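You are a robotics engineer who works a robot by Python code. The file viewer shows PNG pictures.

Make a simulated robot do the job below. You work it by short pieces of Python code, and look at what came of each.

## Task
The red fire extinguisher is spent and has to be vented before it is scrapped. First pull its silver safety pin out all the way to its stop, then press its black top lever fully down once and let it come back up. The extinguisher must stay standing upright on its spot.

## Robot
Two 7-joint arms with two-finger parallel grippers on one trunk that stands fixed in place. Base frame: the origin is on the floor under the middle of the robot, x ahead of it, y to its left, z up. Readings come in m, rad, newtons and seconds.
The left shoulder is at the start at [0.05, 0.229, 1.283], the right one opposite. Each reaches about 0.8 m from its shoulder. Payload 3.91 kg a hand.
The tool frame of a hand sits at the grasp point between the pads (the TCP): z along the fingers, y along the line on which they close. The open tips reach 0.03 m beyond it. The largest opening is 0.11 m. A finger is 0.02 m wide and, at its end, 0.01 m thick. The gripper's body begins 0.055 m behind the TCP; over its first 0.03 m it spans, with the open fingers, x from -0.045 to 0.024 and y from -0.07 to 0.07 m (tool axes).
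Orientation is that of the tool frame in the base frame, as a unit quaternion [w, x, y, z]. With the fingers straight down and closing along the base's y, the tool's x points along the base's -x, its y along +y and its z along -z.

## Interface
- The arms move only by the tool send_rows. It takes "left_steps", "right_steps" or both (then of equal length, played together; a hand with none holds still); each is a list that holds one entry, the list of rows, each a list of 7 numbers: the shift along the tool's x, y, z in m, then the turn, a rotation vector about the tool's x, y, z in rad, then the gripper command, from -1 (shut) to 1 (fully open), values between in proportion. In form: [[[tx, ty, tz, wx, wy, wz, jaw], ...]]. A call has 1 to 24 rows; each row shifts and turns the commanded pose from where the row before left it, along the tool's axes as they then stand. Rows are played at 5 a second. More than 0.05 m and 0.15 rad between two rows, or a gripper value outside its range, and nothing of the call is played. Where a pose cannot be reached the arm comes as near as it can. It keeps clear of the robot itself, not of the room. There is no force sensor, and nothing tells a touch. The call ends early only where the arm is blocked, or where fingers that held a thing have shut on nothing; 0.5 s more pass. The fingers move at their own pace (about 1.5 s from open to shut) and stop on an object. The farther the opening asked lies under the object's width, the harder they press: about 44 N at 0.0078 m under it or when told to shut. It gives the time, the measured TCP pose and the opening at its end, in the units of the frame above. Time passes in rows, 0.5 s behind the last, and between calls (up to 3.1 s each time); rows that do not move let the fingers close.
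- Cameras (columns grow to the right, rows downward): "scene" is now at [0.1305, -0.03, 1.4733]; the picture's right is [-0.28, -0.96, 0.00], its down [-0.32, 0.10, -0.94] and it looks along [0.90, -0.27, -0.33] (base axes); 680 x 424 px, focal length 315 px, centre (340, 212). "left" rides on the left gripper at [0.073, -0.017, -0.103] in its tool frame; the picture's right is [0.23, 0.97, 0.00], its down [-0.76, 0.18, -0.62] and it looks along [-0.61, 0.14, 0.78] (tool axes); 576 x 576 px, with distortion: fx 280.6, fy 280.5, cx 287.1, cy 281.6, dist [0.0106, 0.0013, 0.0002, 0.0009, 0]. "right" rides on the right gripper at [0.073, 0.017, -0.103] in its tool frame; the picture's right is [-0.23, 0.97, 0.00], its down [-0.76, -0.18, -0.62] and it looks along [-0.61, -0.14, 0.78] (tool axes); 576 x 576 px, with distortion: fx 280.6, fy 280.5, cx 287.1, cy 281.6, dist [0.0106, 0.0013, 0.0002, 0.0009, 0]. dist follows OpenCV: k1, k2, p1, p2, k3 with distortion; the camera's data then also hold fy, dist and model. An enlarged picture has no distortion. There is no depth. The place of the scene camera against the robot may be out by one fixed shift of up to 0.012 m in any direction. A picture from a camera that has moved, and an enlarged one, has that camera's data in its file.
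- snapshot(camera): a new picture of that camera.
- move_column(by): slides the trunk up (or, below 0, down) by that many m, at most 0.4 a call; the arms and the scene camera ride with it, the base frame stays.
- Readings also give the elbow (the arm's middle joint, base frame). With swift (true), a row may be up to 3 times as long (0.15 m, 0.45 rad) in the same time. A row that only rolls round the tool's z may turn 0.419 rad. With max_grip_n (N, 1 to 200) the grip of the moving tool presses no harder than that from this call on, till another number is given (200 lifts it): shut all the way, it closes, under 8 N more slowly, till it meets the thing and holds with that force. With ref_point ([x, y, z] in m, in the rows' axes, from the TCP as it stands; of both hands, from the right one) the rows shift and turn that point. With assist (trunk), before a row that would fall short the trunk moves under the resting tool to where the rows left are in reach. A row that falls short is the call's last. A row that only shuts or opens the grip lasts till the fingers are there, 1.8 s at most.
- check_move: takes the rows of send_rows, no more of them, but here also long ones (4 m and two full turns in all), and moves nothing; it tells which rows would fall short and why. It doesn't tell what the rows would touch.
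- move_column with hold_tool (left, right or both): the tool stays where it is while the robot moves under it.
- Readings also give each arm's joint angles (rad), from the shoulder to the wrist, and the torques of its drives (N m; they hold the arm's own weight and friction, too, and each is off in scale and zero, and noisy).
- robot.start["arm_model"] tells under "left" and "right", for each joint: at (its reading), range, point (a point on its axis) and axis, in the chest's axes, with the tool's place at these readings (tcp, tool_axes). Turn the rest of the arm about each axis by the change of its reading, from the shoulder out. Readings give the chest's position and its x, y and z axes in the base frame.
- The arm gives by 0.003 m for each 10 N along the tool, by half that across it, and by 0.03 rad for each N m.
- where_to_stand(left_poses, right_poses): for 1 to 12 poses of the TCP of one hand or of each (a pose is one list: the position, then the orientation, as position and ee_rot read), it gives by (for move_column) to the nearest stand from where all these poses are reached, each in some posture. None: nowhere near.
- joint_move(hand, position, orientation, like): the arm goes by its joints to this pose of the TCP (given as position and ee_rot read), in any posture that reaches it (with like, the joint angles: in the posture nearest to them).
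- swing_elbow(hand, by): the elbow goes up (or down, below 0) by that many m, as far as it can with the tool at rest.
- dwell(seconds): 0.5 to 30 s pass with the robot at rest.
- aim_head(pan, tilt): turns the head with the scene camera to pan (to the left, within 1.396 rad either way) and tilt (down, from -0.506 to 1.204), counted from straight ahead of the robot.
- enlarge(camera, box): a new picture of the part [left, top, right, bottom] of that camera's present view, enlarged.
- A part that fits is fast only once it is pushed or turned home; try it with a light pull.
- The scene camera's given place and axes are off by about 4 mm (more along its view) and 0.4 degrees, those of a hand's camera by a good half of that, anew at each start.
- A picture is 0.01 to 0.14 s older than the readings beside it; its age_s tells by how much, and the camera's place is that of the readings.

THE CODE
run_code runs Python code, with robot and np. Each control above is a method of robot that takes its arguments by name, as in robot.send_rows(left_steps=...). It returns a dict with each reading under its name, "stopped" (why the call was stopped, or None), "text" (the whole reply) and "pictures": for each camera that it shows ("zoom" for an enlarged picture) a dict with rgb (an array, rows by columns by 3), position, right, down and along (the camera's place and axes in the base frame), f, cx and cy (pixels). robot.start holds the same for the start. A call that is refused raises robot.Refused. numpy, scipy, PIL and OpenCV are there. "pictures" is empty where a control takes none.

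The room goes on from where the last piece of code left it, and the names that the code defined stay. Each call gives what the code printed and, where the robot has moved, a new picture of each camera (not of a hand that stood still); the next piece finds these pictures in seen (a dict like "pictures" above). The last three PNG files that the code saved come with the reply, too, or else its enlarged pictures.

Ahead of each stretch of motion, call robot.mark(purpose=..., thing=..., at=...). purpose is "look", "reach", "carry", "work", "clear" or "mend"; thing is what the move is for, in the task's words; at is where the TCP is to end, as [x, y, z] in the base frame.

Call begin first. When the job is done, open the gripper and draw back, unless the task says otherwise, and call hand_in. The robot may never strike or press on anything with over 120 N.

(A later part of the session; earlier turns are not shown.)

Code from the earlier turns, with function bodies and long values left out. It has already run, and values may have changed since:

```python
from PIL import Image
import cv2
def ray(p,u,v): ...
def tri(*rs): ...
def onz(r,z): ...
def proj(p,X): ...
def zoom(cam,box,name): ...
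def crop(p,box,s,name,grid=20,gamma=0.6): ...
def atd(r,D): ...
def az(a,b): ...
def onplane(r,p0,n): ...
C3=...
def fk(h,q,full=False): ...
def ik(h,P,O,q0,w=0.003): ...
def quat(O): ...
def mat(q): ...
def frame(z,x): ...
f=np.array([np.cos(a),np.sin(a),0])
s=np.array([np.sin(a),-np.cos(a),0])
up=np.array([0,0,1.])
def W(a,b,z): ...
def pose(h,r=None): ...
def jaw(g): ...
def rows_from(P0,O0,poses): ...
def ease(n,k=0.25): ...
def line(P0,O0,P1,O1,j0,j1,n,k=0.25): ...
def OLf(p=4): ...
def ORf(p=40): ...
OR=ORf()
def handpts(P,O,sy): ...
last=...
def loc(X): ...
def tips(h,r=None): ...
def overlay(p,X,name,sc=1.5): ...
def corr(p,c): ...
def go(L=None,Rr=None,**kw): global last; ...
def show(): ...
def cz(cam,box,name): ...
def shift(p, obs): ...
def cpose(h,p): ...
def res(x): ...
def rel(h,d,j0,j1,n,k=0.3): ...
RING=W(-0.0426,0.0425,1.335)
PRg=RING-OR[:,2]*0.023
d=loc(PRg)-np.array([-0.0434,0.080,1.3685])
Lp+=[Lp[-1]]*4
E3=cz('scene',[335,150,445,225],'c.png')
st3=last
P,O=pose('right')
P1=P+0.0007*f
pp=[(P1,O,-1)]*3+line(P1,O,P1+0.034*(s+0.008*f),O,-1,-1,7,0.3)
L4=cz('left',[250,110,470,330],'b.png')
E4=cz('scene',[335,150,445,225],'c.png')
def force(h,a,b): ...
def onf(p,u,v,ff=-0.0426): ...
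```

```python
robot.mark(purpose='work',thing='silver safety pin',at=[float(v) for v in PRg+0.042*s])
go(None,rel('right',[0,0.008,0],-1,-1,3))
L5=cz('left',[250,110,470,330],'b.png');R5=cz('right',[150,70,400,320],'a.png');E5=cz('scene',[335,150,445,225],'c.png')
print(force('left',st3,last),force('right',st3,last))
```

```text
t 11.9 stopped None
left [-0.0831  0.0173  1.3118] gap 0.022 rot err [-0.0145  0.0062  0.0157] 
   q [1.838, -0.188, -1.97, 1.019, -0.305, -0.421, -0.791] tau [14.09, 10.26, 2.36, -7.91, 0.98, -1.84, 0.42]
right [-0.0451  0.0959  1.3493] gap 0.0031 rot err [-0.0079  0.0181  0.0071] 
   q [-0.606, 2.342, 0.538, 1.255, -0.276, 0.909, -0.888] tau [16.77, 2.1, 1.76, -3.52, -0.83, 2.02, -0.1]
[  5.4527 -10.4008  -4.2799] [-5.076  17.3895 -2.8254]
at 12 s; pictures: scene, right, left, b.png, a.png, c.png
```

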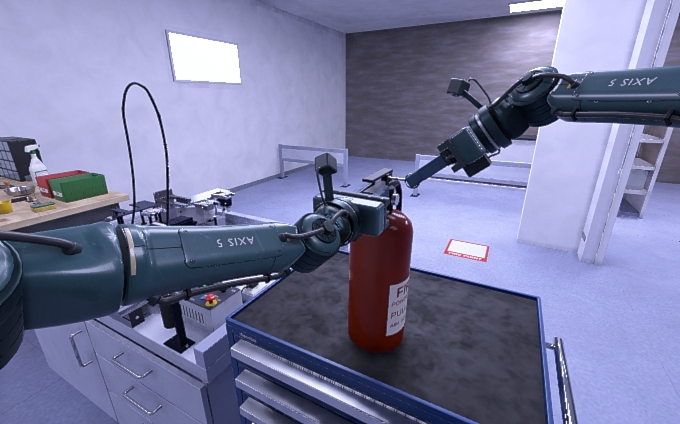

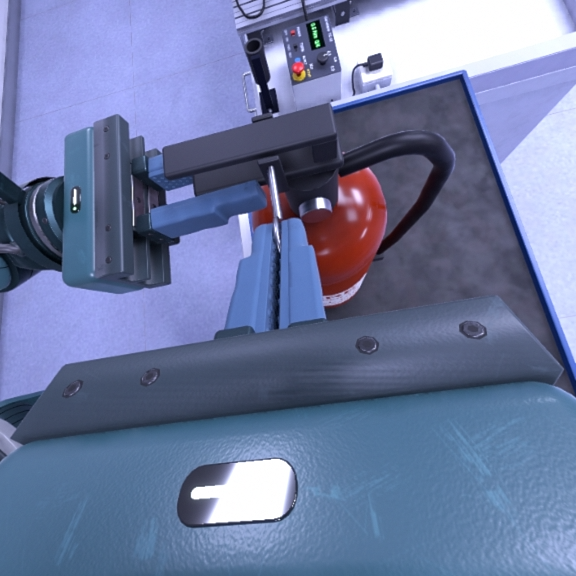

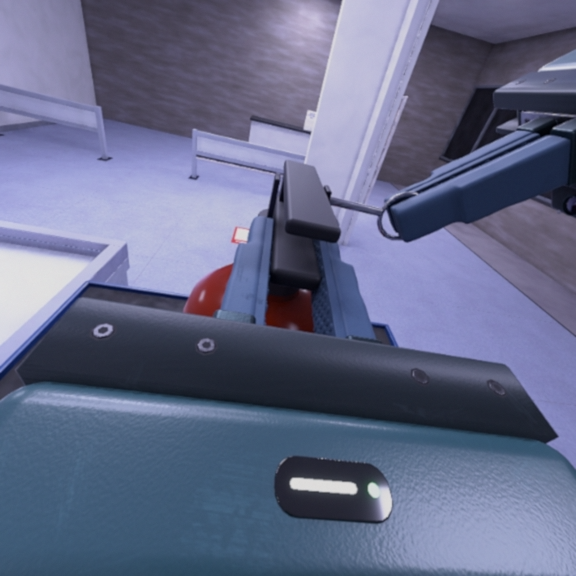

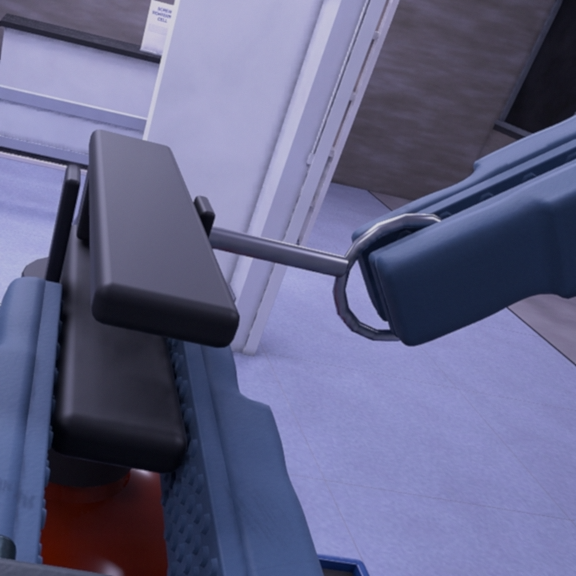

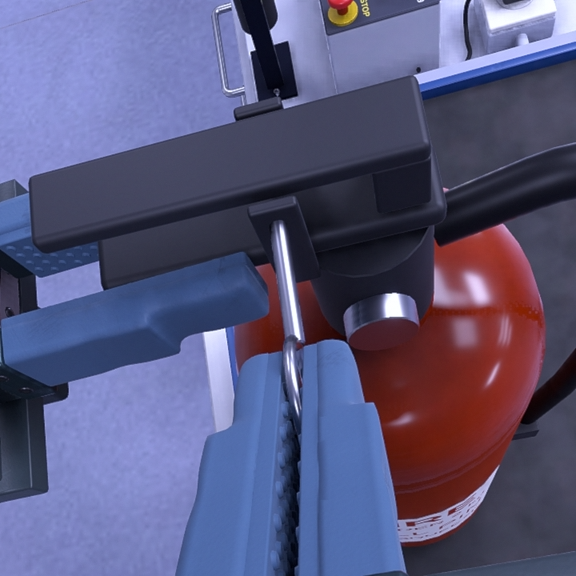

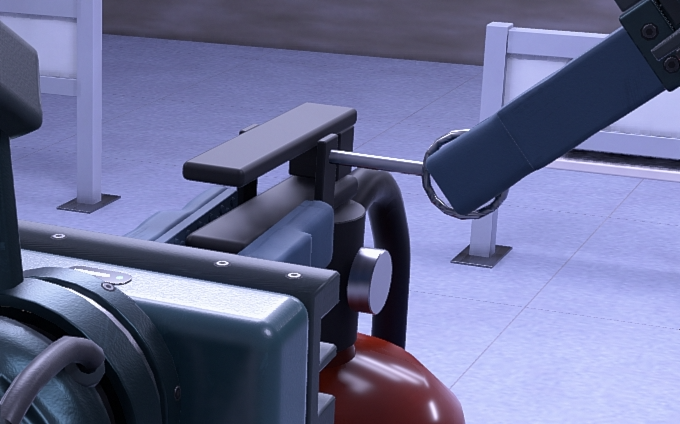

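```python
st5=last
cor=np.array([-0.01,0,0.03])
Pc=PRg+0.042*s+0.001*f   # commanded pose
def byc(c,p,j):O=ORf(p);return (W(*c)-O@cor,O,j)
Pe=Pc-0.007*s;c0=loc(Pe+OR@cor);print(c0)
jo=jaw(0.02)
pp=[(Pe,OR,-1),(Pe,OR,jo)]+[byc(c,p,j) for c,p,j in [
 (c0+[0,0.001,0.006],40,jo),(c0+[0,0.001,0.018],41,jo),(c0+[0,-0.004,0.032],43,jo),((-0.048,0.063,1.365),45.5,jo),((-0.059,0.048,1.369),48,jaw(0.01)),
 ((-0.071,0.033,1.368),50.5,-1),((-0.081,0.020,1.363),53,-1),((-0.0865,0.0135,1.355),54.5,-1),((-0.088,0.0115,1.348),55,-1)]]
rr=rows_from(Pc,OR,pp)
ck=robot.check_move(right_steps=[rr])['text'];print(ck)
if 'every row' in ck:
    robot.mark(purpose='reach',thing='black top lever',at=[float(v) for v in pp[-1][0]])
    last=robot.send_rows(right_steps=[rr]);OR=ORf(55);show()
    P,O=pose('right');print(loc(P+O@cor))
    L6=cz('left',[220,110,440,330],'b.png');R6=cz('right',[200,120,450,370],'a.png');E6=cz('scene',[335,150,445,225],'c.png')
```

```text
[-0.0416  0.0786  1.3228]
every row is in reach
t 14.9 stopped None
left [-0.0835  0.0117  1.3097] gap 0.022 rot err [ 0.0013  0.0011 -0.0012] 
   q [1.834, -0.183, -1.974, 1.012, -0.29, -0.422, -0.787] tau [18.08, 3.14, 4.72, -4.01, -0.02, -1.2, -0.04]
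right [-0.091   0.0216  1.3772] gap 0.0001 rot err [ 0.0015 -0.001   0.0031] 
   q [-0.862, 2.564, 1.045, 0.981, -0.761, 1.272, -0.476] tau [18.6, 4.14, 4.44, -2.62, 0.25, -0.71, -0.05]
[-0.0911  0.0126  1.3469]
at 15 s; pictures: scene, right, left, b.png, a.png, c.png
```

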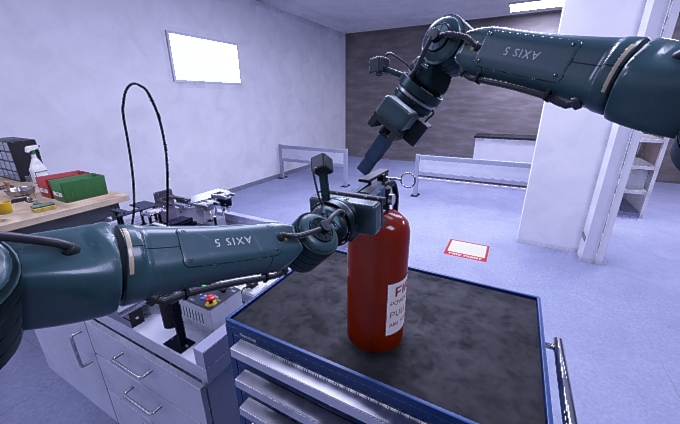

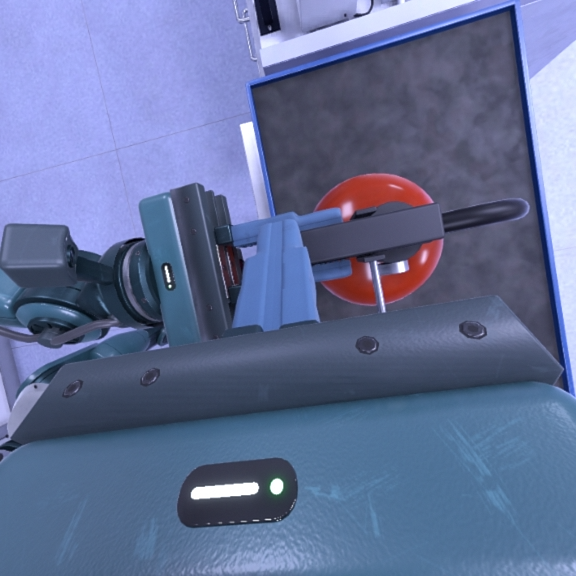

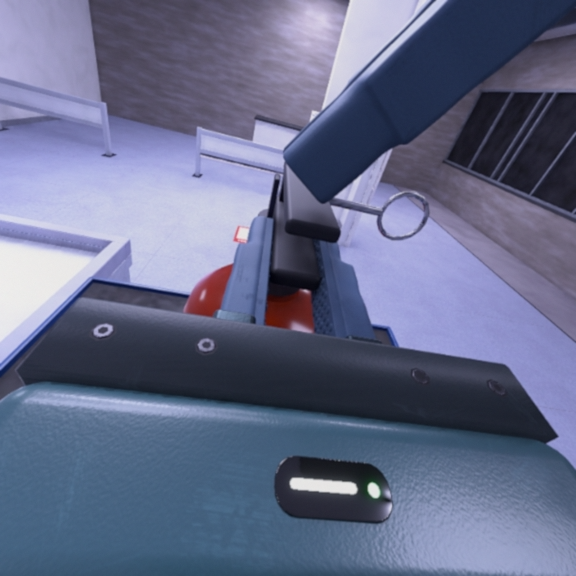

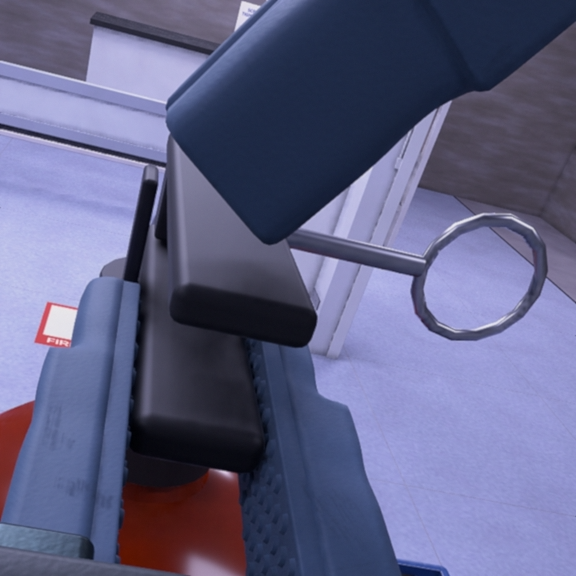

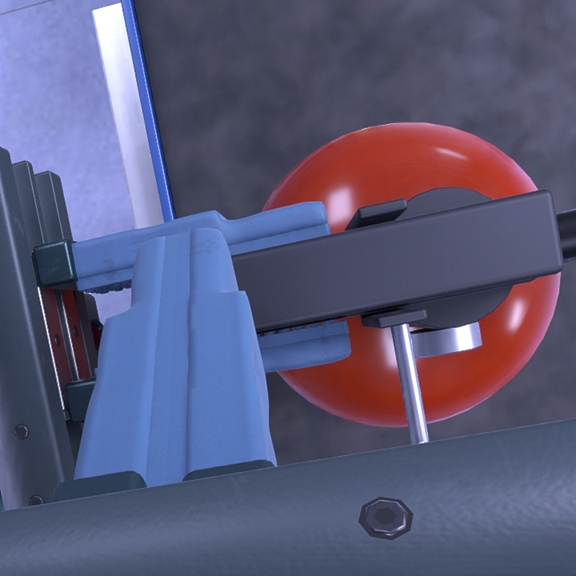

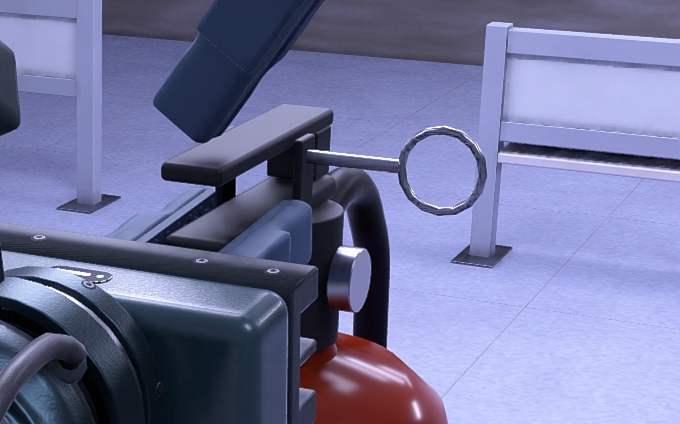

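```python
st6=last
robot.mark(purpose='work',thing='black top lever',at=[float(v) for v in pose('right')[0]-0.024*up])
go(None,rel('right',[0.001,-0.0005,-0.024],-1,-1,6))
L7=cz('left',[220,110,440,330],'b.png');E7=cz('scene',[335,150,445,225],'c.png')
print(force('left',st6,last),force('right',st6,last));P,O=pose('right');print(loc(P+O@cor))
```

```text
t 16.3 stopped None
left [-0.0835  0.0117  1.3097] gap 0.022 rot err [-0.0013  0.0011 -0.0013] 
   q [1.831, -0.187, -1.972, 1.004, -0.293, -0.417, -0.785] tau [19.31, 2.15, 5.71, -3.99, -0.24, -1.22, -0.02]
right [-0.0901  0.0218  1.3638] gap 0.0001 rot err [-0.0012  0.0116  0.0025] 
   q [-0.867, 2.532, 1.033, 1.042, -0.764, 1.216, -0.471] tau [8.32, 2.14, -0.06, -0.99, -0.97, 0.18, -0.09]
[1.4717 1.5846 2.0056] [  4.1978  -2.2794 -15.3143]
[-0.0901  0.0124  1.3336]
at 16 s; pictures: scene, right, b.png, c.png
```

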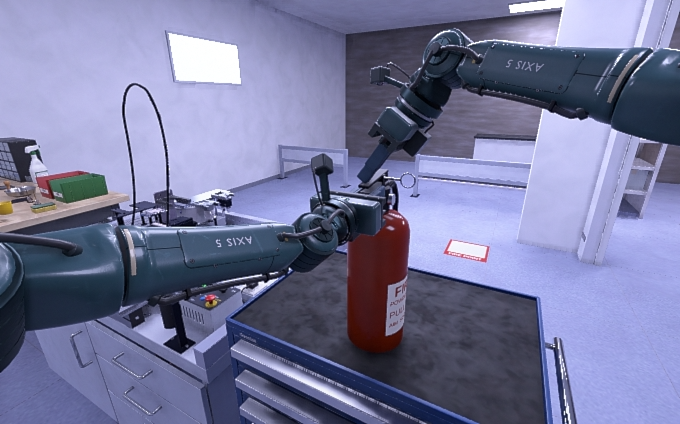

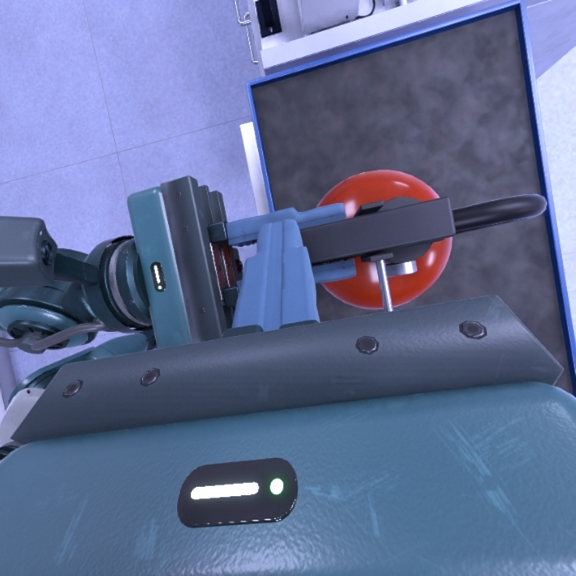

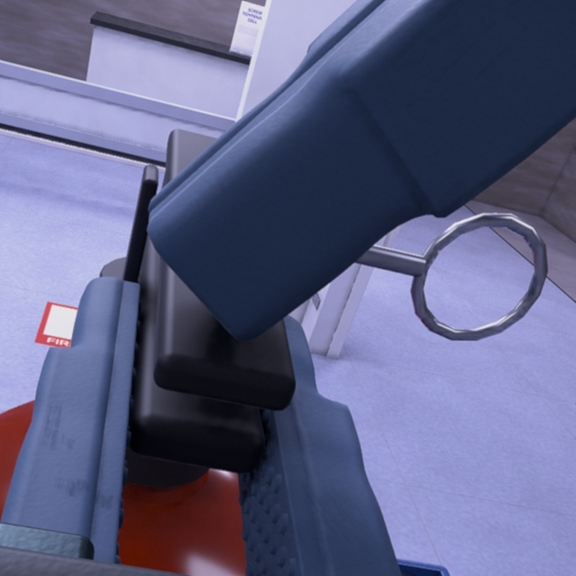

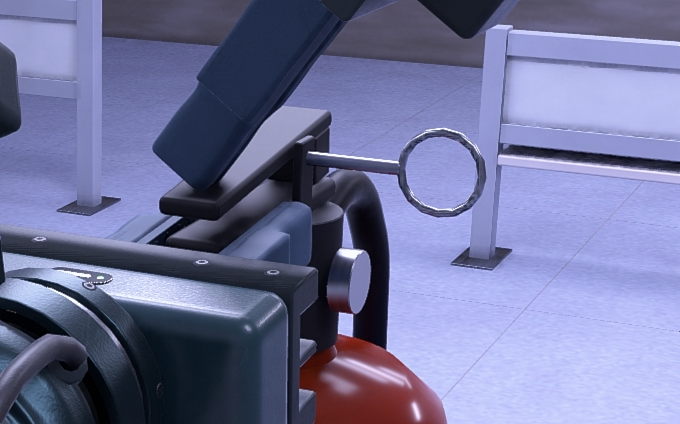

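```python
st7=last;print(last['chest position'],last['chest axes'])
robot.mark(purpose='work',thing='black top lever',at=[float(v) for v in pose('right')[0]-0.008*up])
go(None,rel('right',[0.0005,0,-0.014],-1,-1,4))
L8=cz('left',[220,110,440,330],'b.png');E8=cz('scene',[335,150,445,225],'c.png')
print(force('left',st6,last),force('right',st6,last));P,O=pose('right');print(loc(P+O@cor),last['chest position'])
```

```text
[-0.0004, 0.0003, 1.2832] [[1.0, 0.0, 0.0013], [0.0, 1.0, -0.0002], [-0.0013, 0.0002, 1.0]]
t 17.3 stopped None
left [-0.0837  0.0117  1.3097] gap 0.022 rot err [-0.0006  0.0056 -0.0009] 
   q [1.826, -0.188, -1.97, 0.997, -0.3, -0.414, -0.782] tau [20.03, 1.99, 6.3, -3.22, -0.4, -1.21, -0.02]
right [-0.0911  0.0235  1.3597] gap 0.0001 rot err [-0.0023  0.0286 -0.0021] 
   q [-0.867, 2.513, 1.03, 1.075, -0.768, 1.182, -0.471] tau [-2.87, 3.04, -4.82, 1.68, -1.53, 2.14, 0.11]
[-3.7654  2.7731  2.9529] [  3.2373  -3.8621 -32.9356]
[-0.0911  0.0137  1.3297] [-0.0013, 0.0003, 1.2834]
at 17 s; pictures: scene, right, b.png, c.png
```

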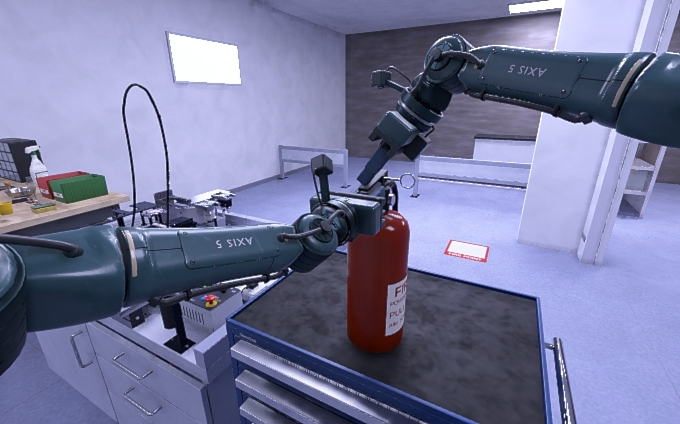

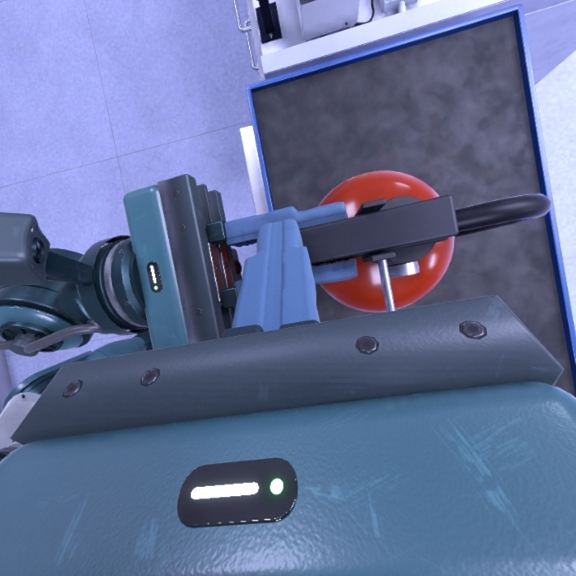

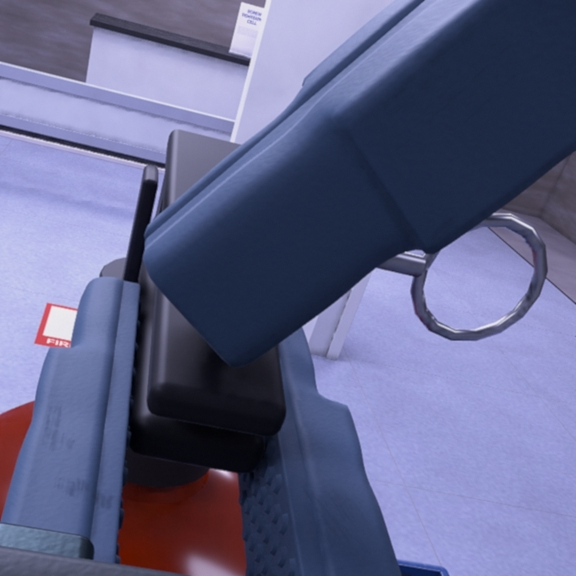

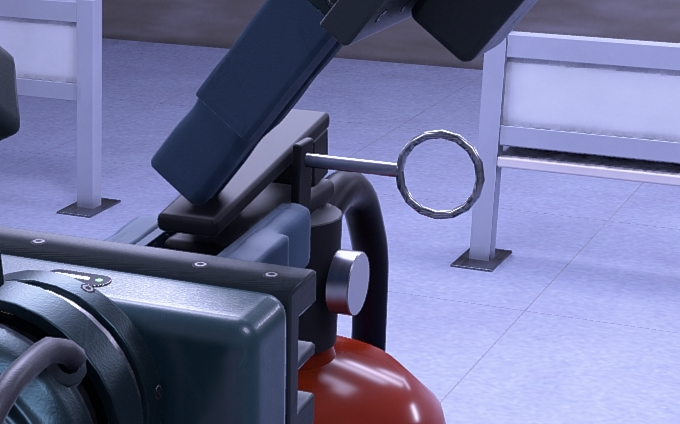

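```python
st8=last
robot.mark(purpose='work',thing='black top lever',at=[float(v) for v in pose('right')[0]-0.001*up])
go(None,rel('right',[0,0,-0.005],-1,-1,2))
L9=cz('left',[220,110,440,330],'b.png');E9=cz('scene',[335,150,445,225],'c.png')
print(force('left',st6,last),force('right',st6,last));P,O=pose('right');print(loc(P+O@cor),last['chest position'])
im=np.hstack([p['rgb'][260:500,120:330] for p in (L6,L7,L8,L9)]);im=(255*(im/255.)**0.5).astype(np.uint8)
im=cv2.resize(im,None,fx=1.8,fy=1.8,interpolation=cv2.INTER_CUBIC)
for y in range(0,im.shape[0],36):im[y,::4]=(255,255,0)
Image.fromarray(im).save('a.png')
```

```text
t 17.9 stopped None
left [-0.084   0.0116  1.3097] gap 0.022 rot err [ 0.0013  0.0074 -0.0016] 
   q [1.824, -0.188, -1.97, 0.997, -0.302, -0.415, -0.782] tau [20.65, 1.34, 6.67, -3.22, -0.46, -1.17, -0.01]
right [-0.0916  0.0238  1.3595] gap 0.0001 rot err [-0.0055  0.0385 -0.0048] 
   q [-0.866, 2.506, 1.028, 1.087, -0.77, 1.169, -0.469] tau [-9.87, 3.68, -7.0, 2.24, -1.76, 3.02, 0.02]
[-2.0303  3.5844  3.7654] [  3.3343  -6.2703 -42.8703]
[-0.0914  0.0136  1.3296] [-0.0018, 0.0005, 1.2834]
at 18 s; pictures: scene, b.png, c.png, a.png
```

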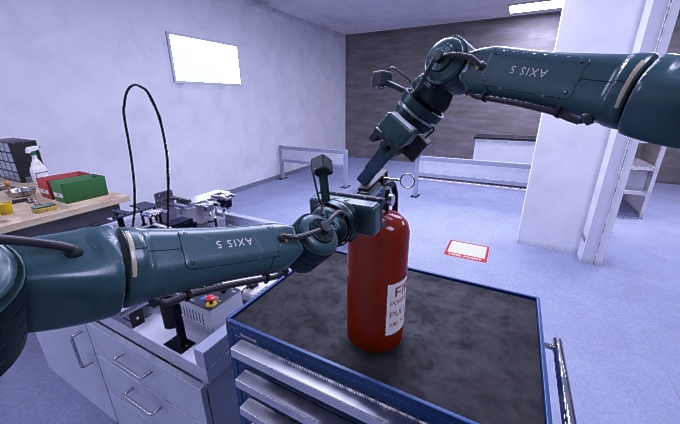

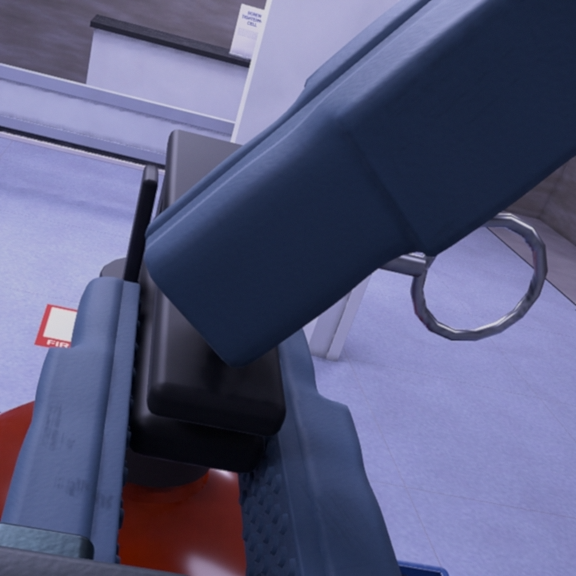

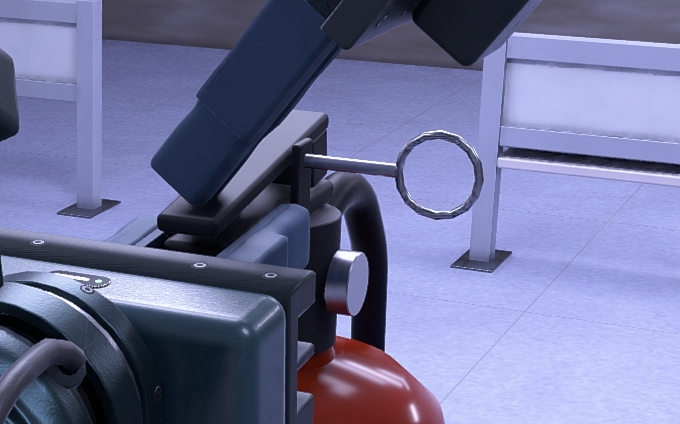

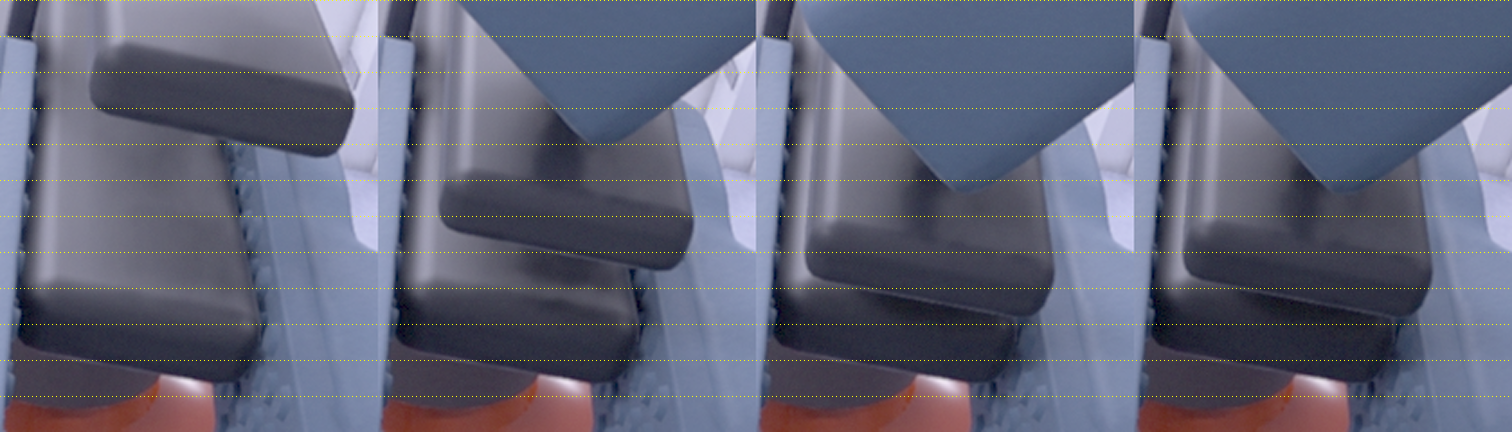

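```python
robot.mark(purpose='work',thing='black top lever (let it come back up)',at=[float(v) for v in pose('right',st6)[0]+0.008*up])
go(None,rel('right',[-0.001,0,0.051],-1,-1,6))
PLo=pose('left')[0]-0.12*f
robot.mark(purpose='clear',thing='red fire extinguisher',at=[float(v) for v in PLo])
P,O=pose('left')
Lp=[(P,O,jaw(0.06))]*2+line(P,O,PLo,O,jaw(0.06),1,8,0.3)
Lp=[(p,o,jaw(0.06) if i<5 else 1) for i,(p,o,j) in enumerate(Lp)]
Rp=[(p,o,1) for p,o,j in rel('right',[0,0.11,0.05],-1,1,10)]
go(Lp,Rp)
Z9=zoom('scene',[345,160,425,225],'a.png');Z10=zoom('scene',[280,160,490,370],'b.png');L10=cz('left',[260,110,410,260],'c.png')
```

```text
t 19.4 stopped None
left [-0.0836  0.0117  1.3098] gap 0.022 rot err [-0.0013  0.0011 -0.0013] 
   q [1.836, -0.185, -1.976, 1.014, -0.286, -0.424, -0.789] tau [17.99, 3.33, 5.7, -4.42, -0.51, -1.06, -0.01]
right [-0.0866  0.0204  1.3869] gap 0.0001 rot err [ 0.0009 -0.0008  0.0048] 
   q [-0.932, 2.564, 1.216, 0.922, -0.888, 1.351, -0.449] tau [19.41, 3.89, 4.69, -2.04, 0.12, -0.58, 0.08]
t 21.9 stopped None
left [-0.2033  0.011   1.3094] gap 0.1099 rot err [ 0.0044  0.0024 -0.0005] 
   q [2.004, 0.145, -2.021, 1.693, -0.206, -0.738, -0.85] tau [15.44, 2.31, 6.17, -2.79, -0.56, -0.61, 0.06]
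right [-0.0869  0.13    1.4362] gap 0.1097 rot err [-0.0021  0.0005  0.0058] 
   q [-0.744, 2.325, 1.215, 1.096, -0.908, 1.511, -0.445] tau [16.21, 6.69, 4.82, -1.29, 0.24, -0.58, 0.05]
at 22 s; pictures: scene, right, left, a.png, b.png, c.png
```

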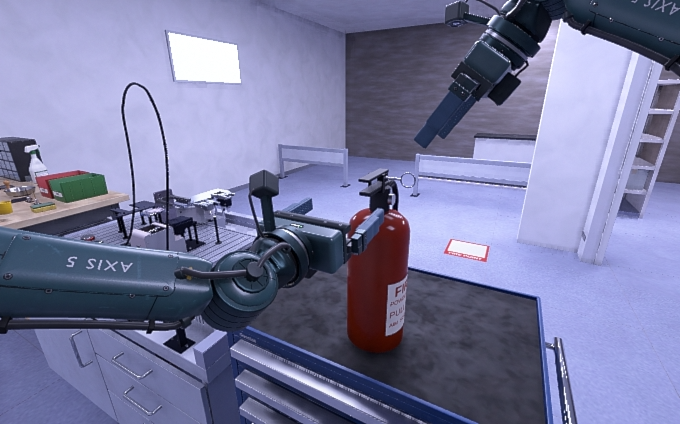

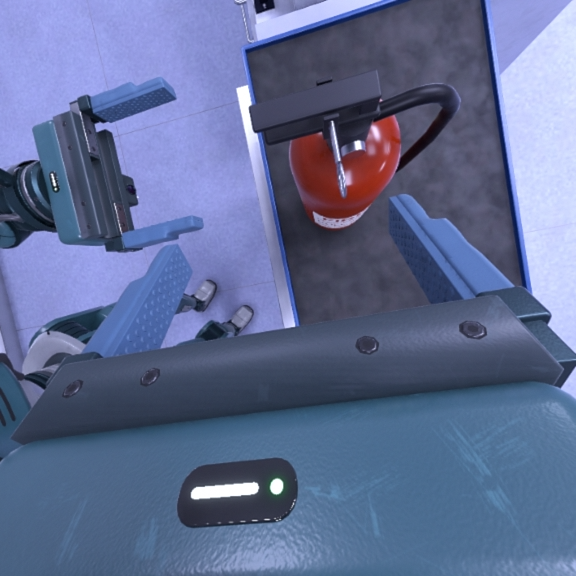

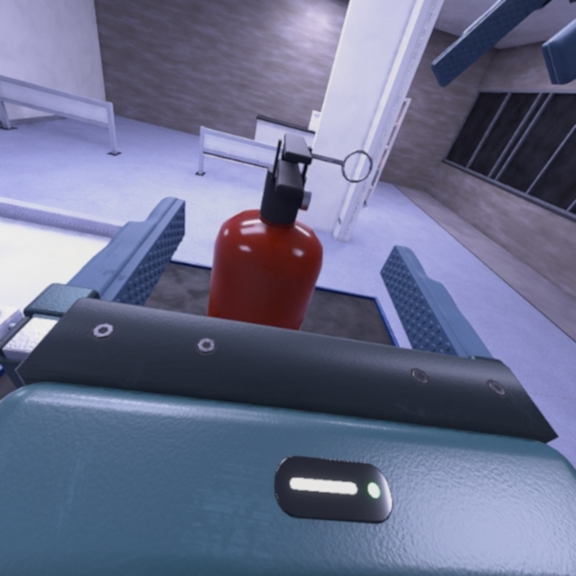

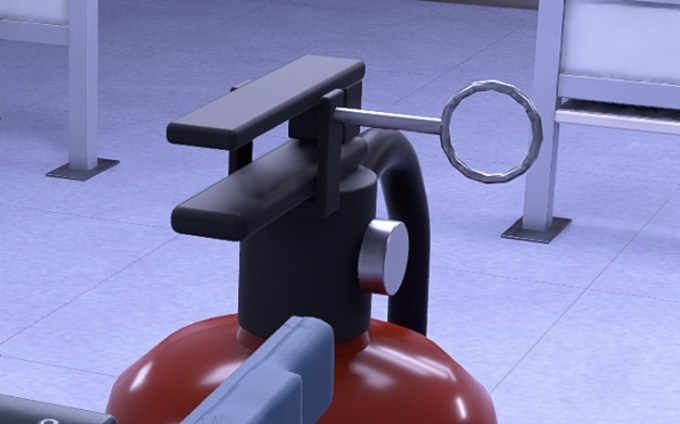

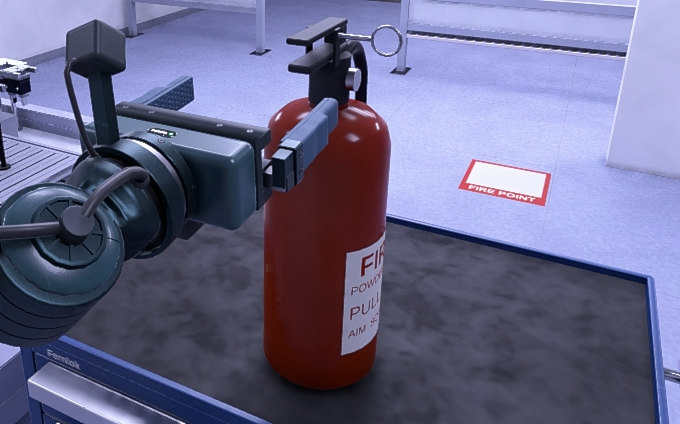

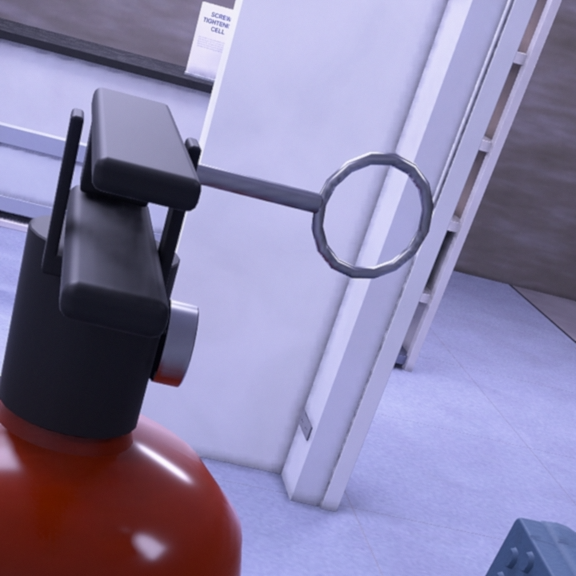

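Request:
hand_in()

```text
Handed in.
```

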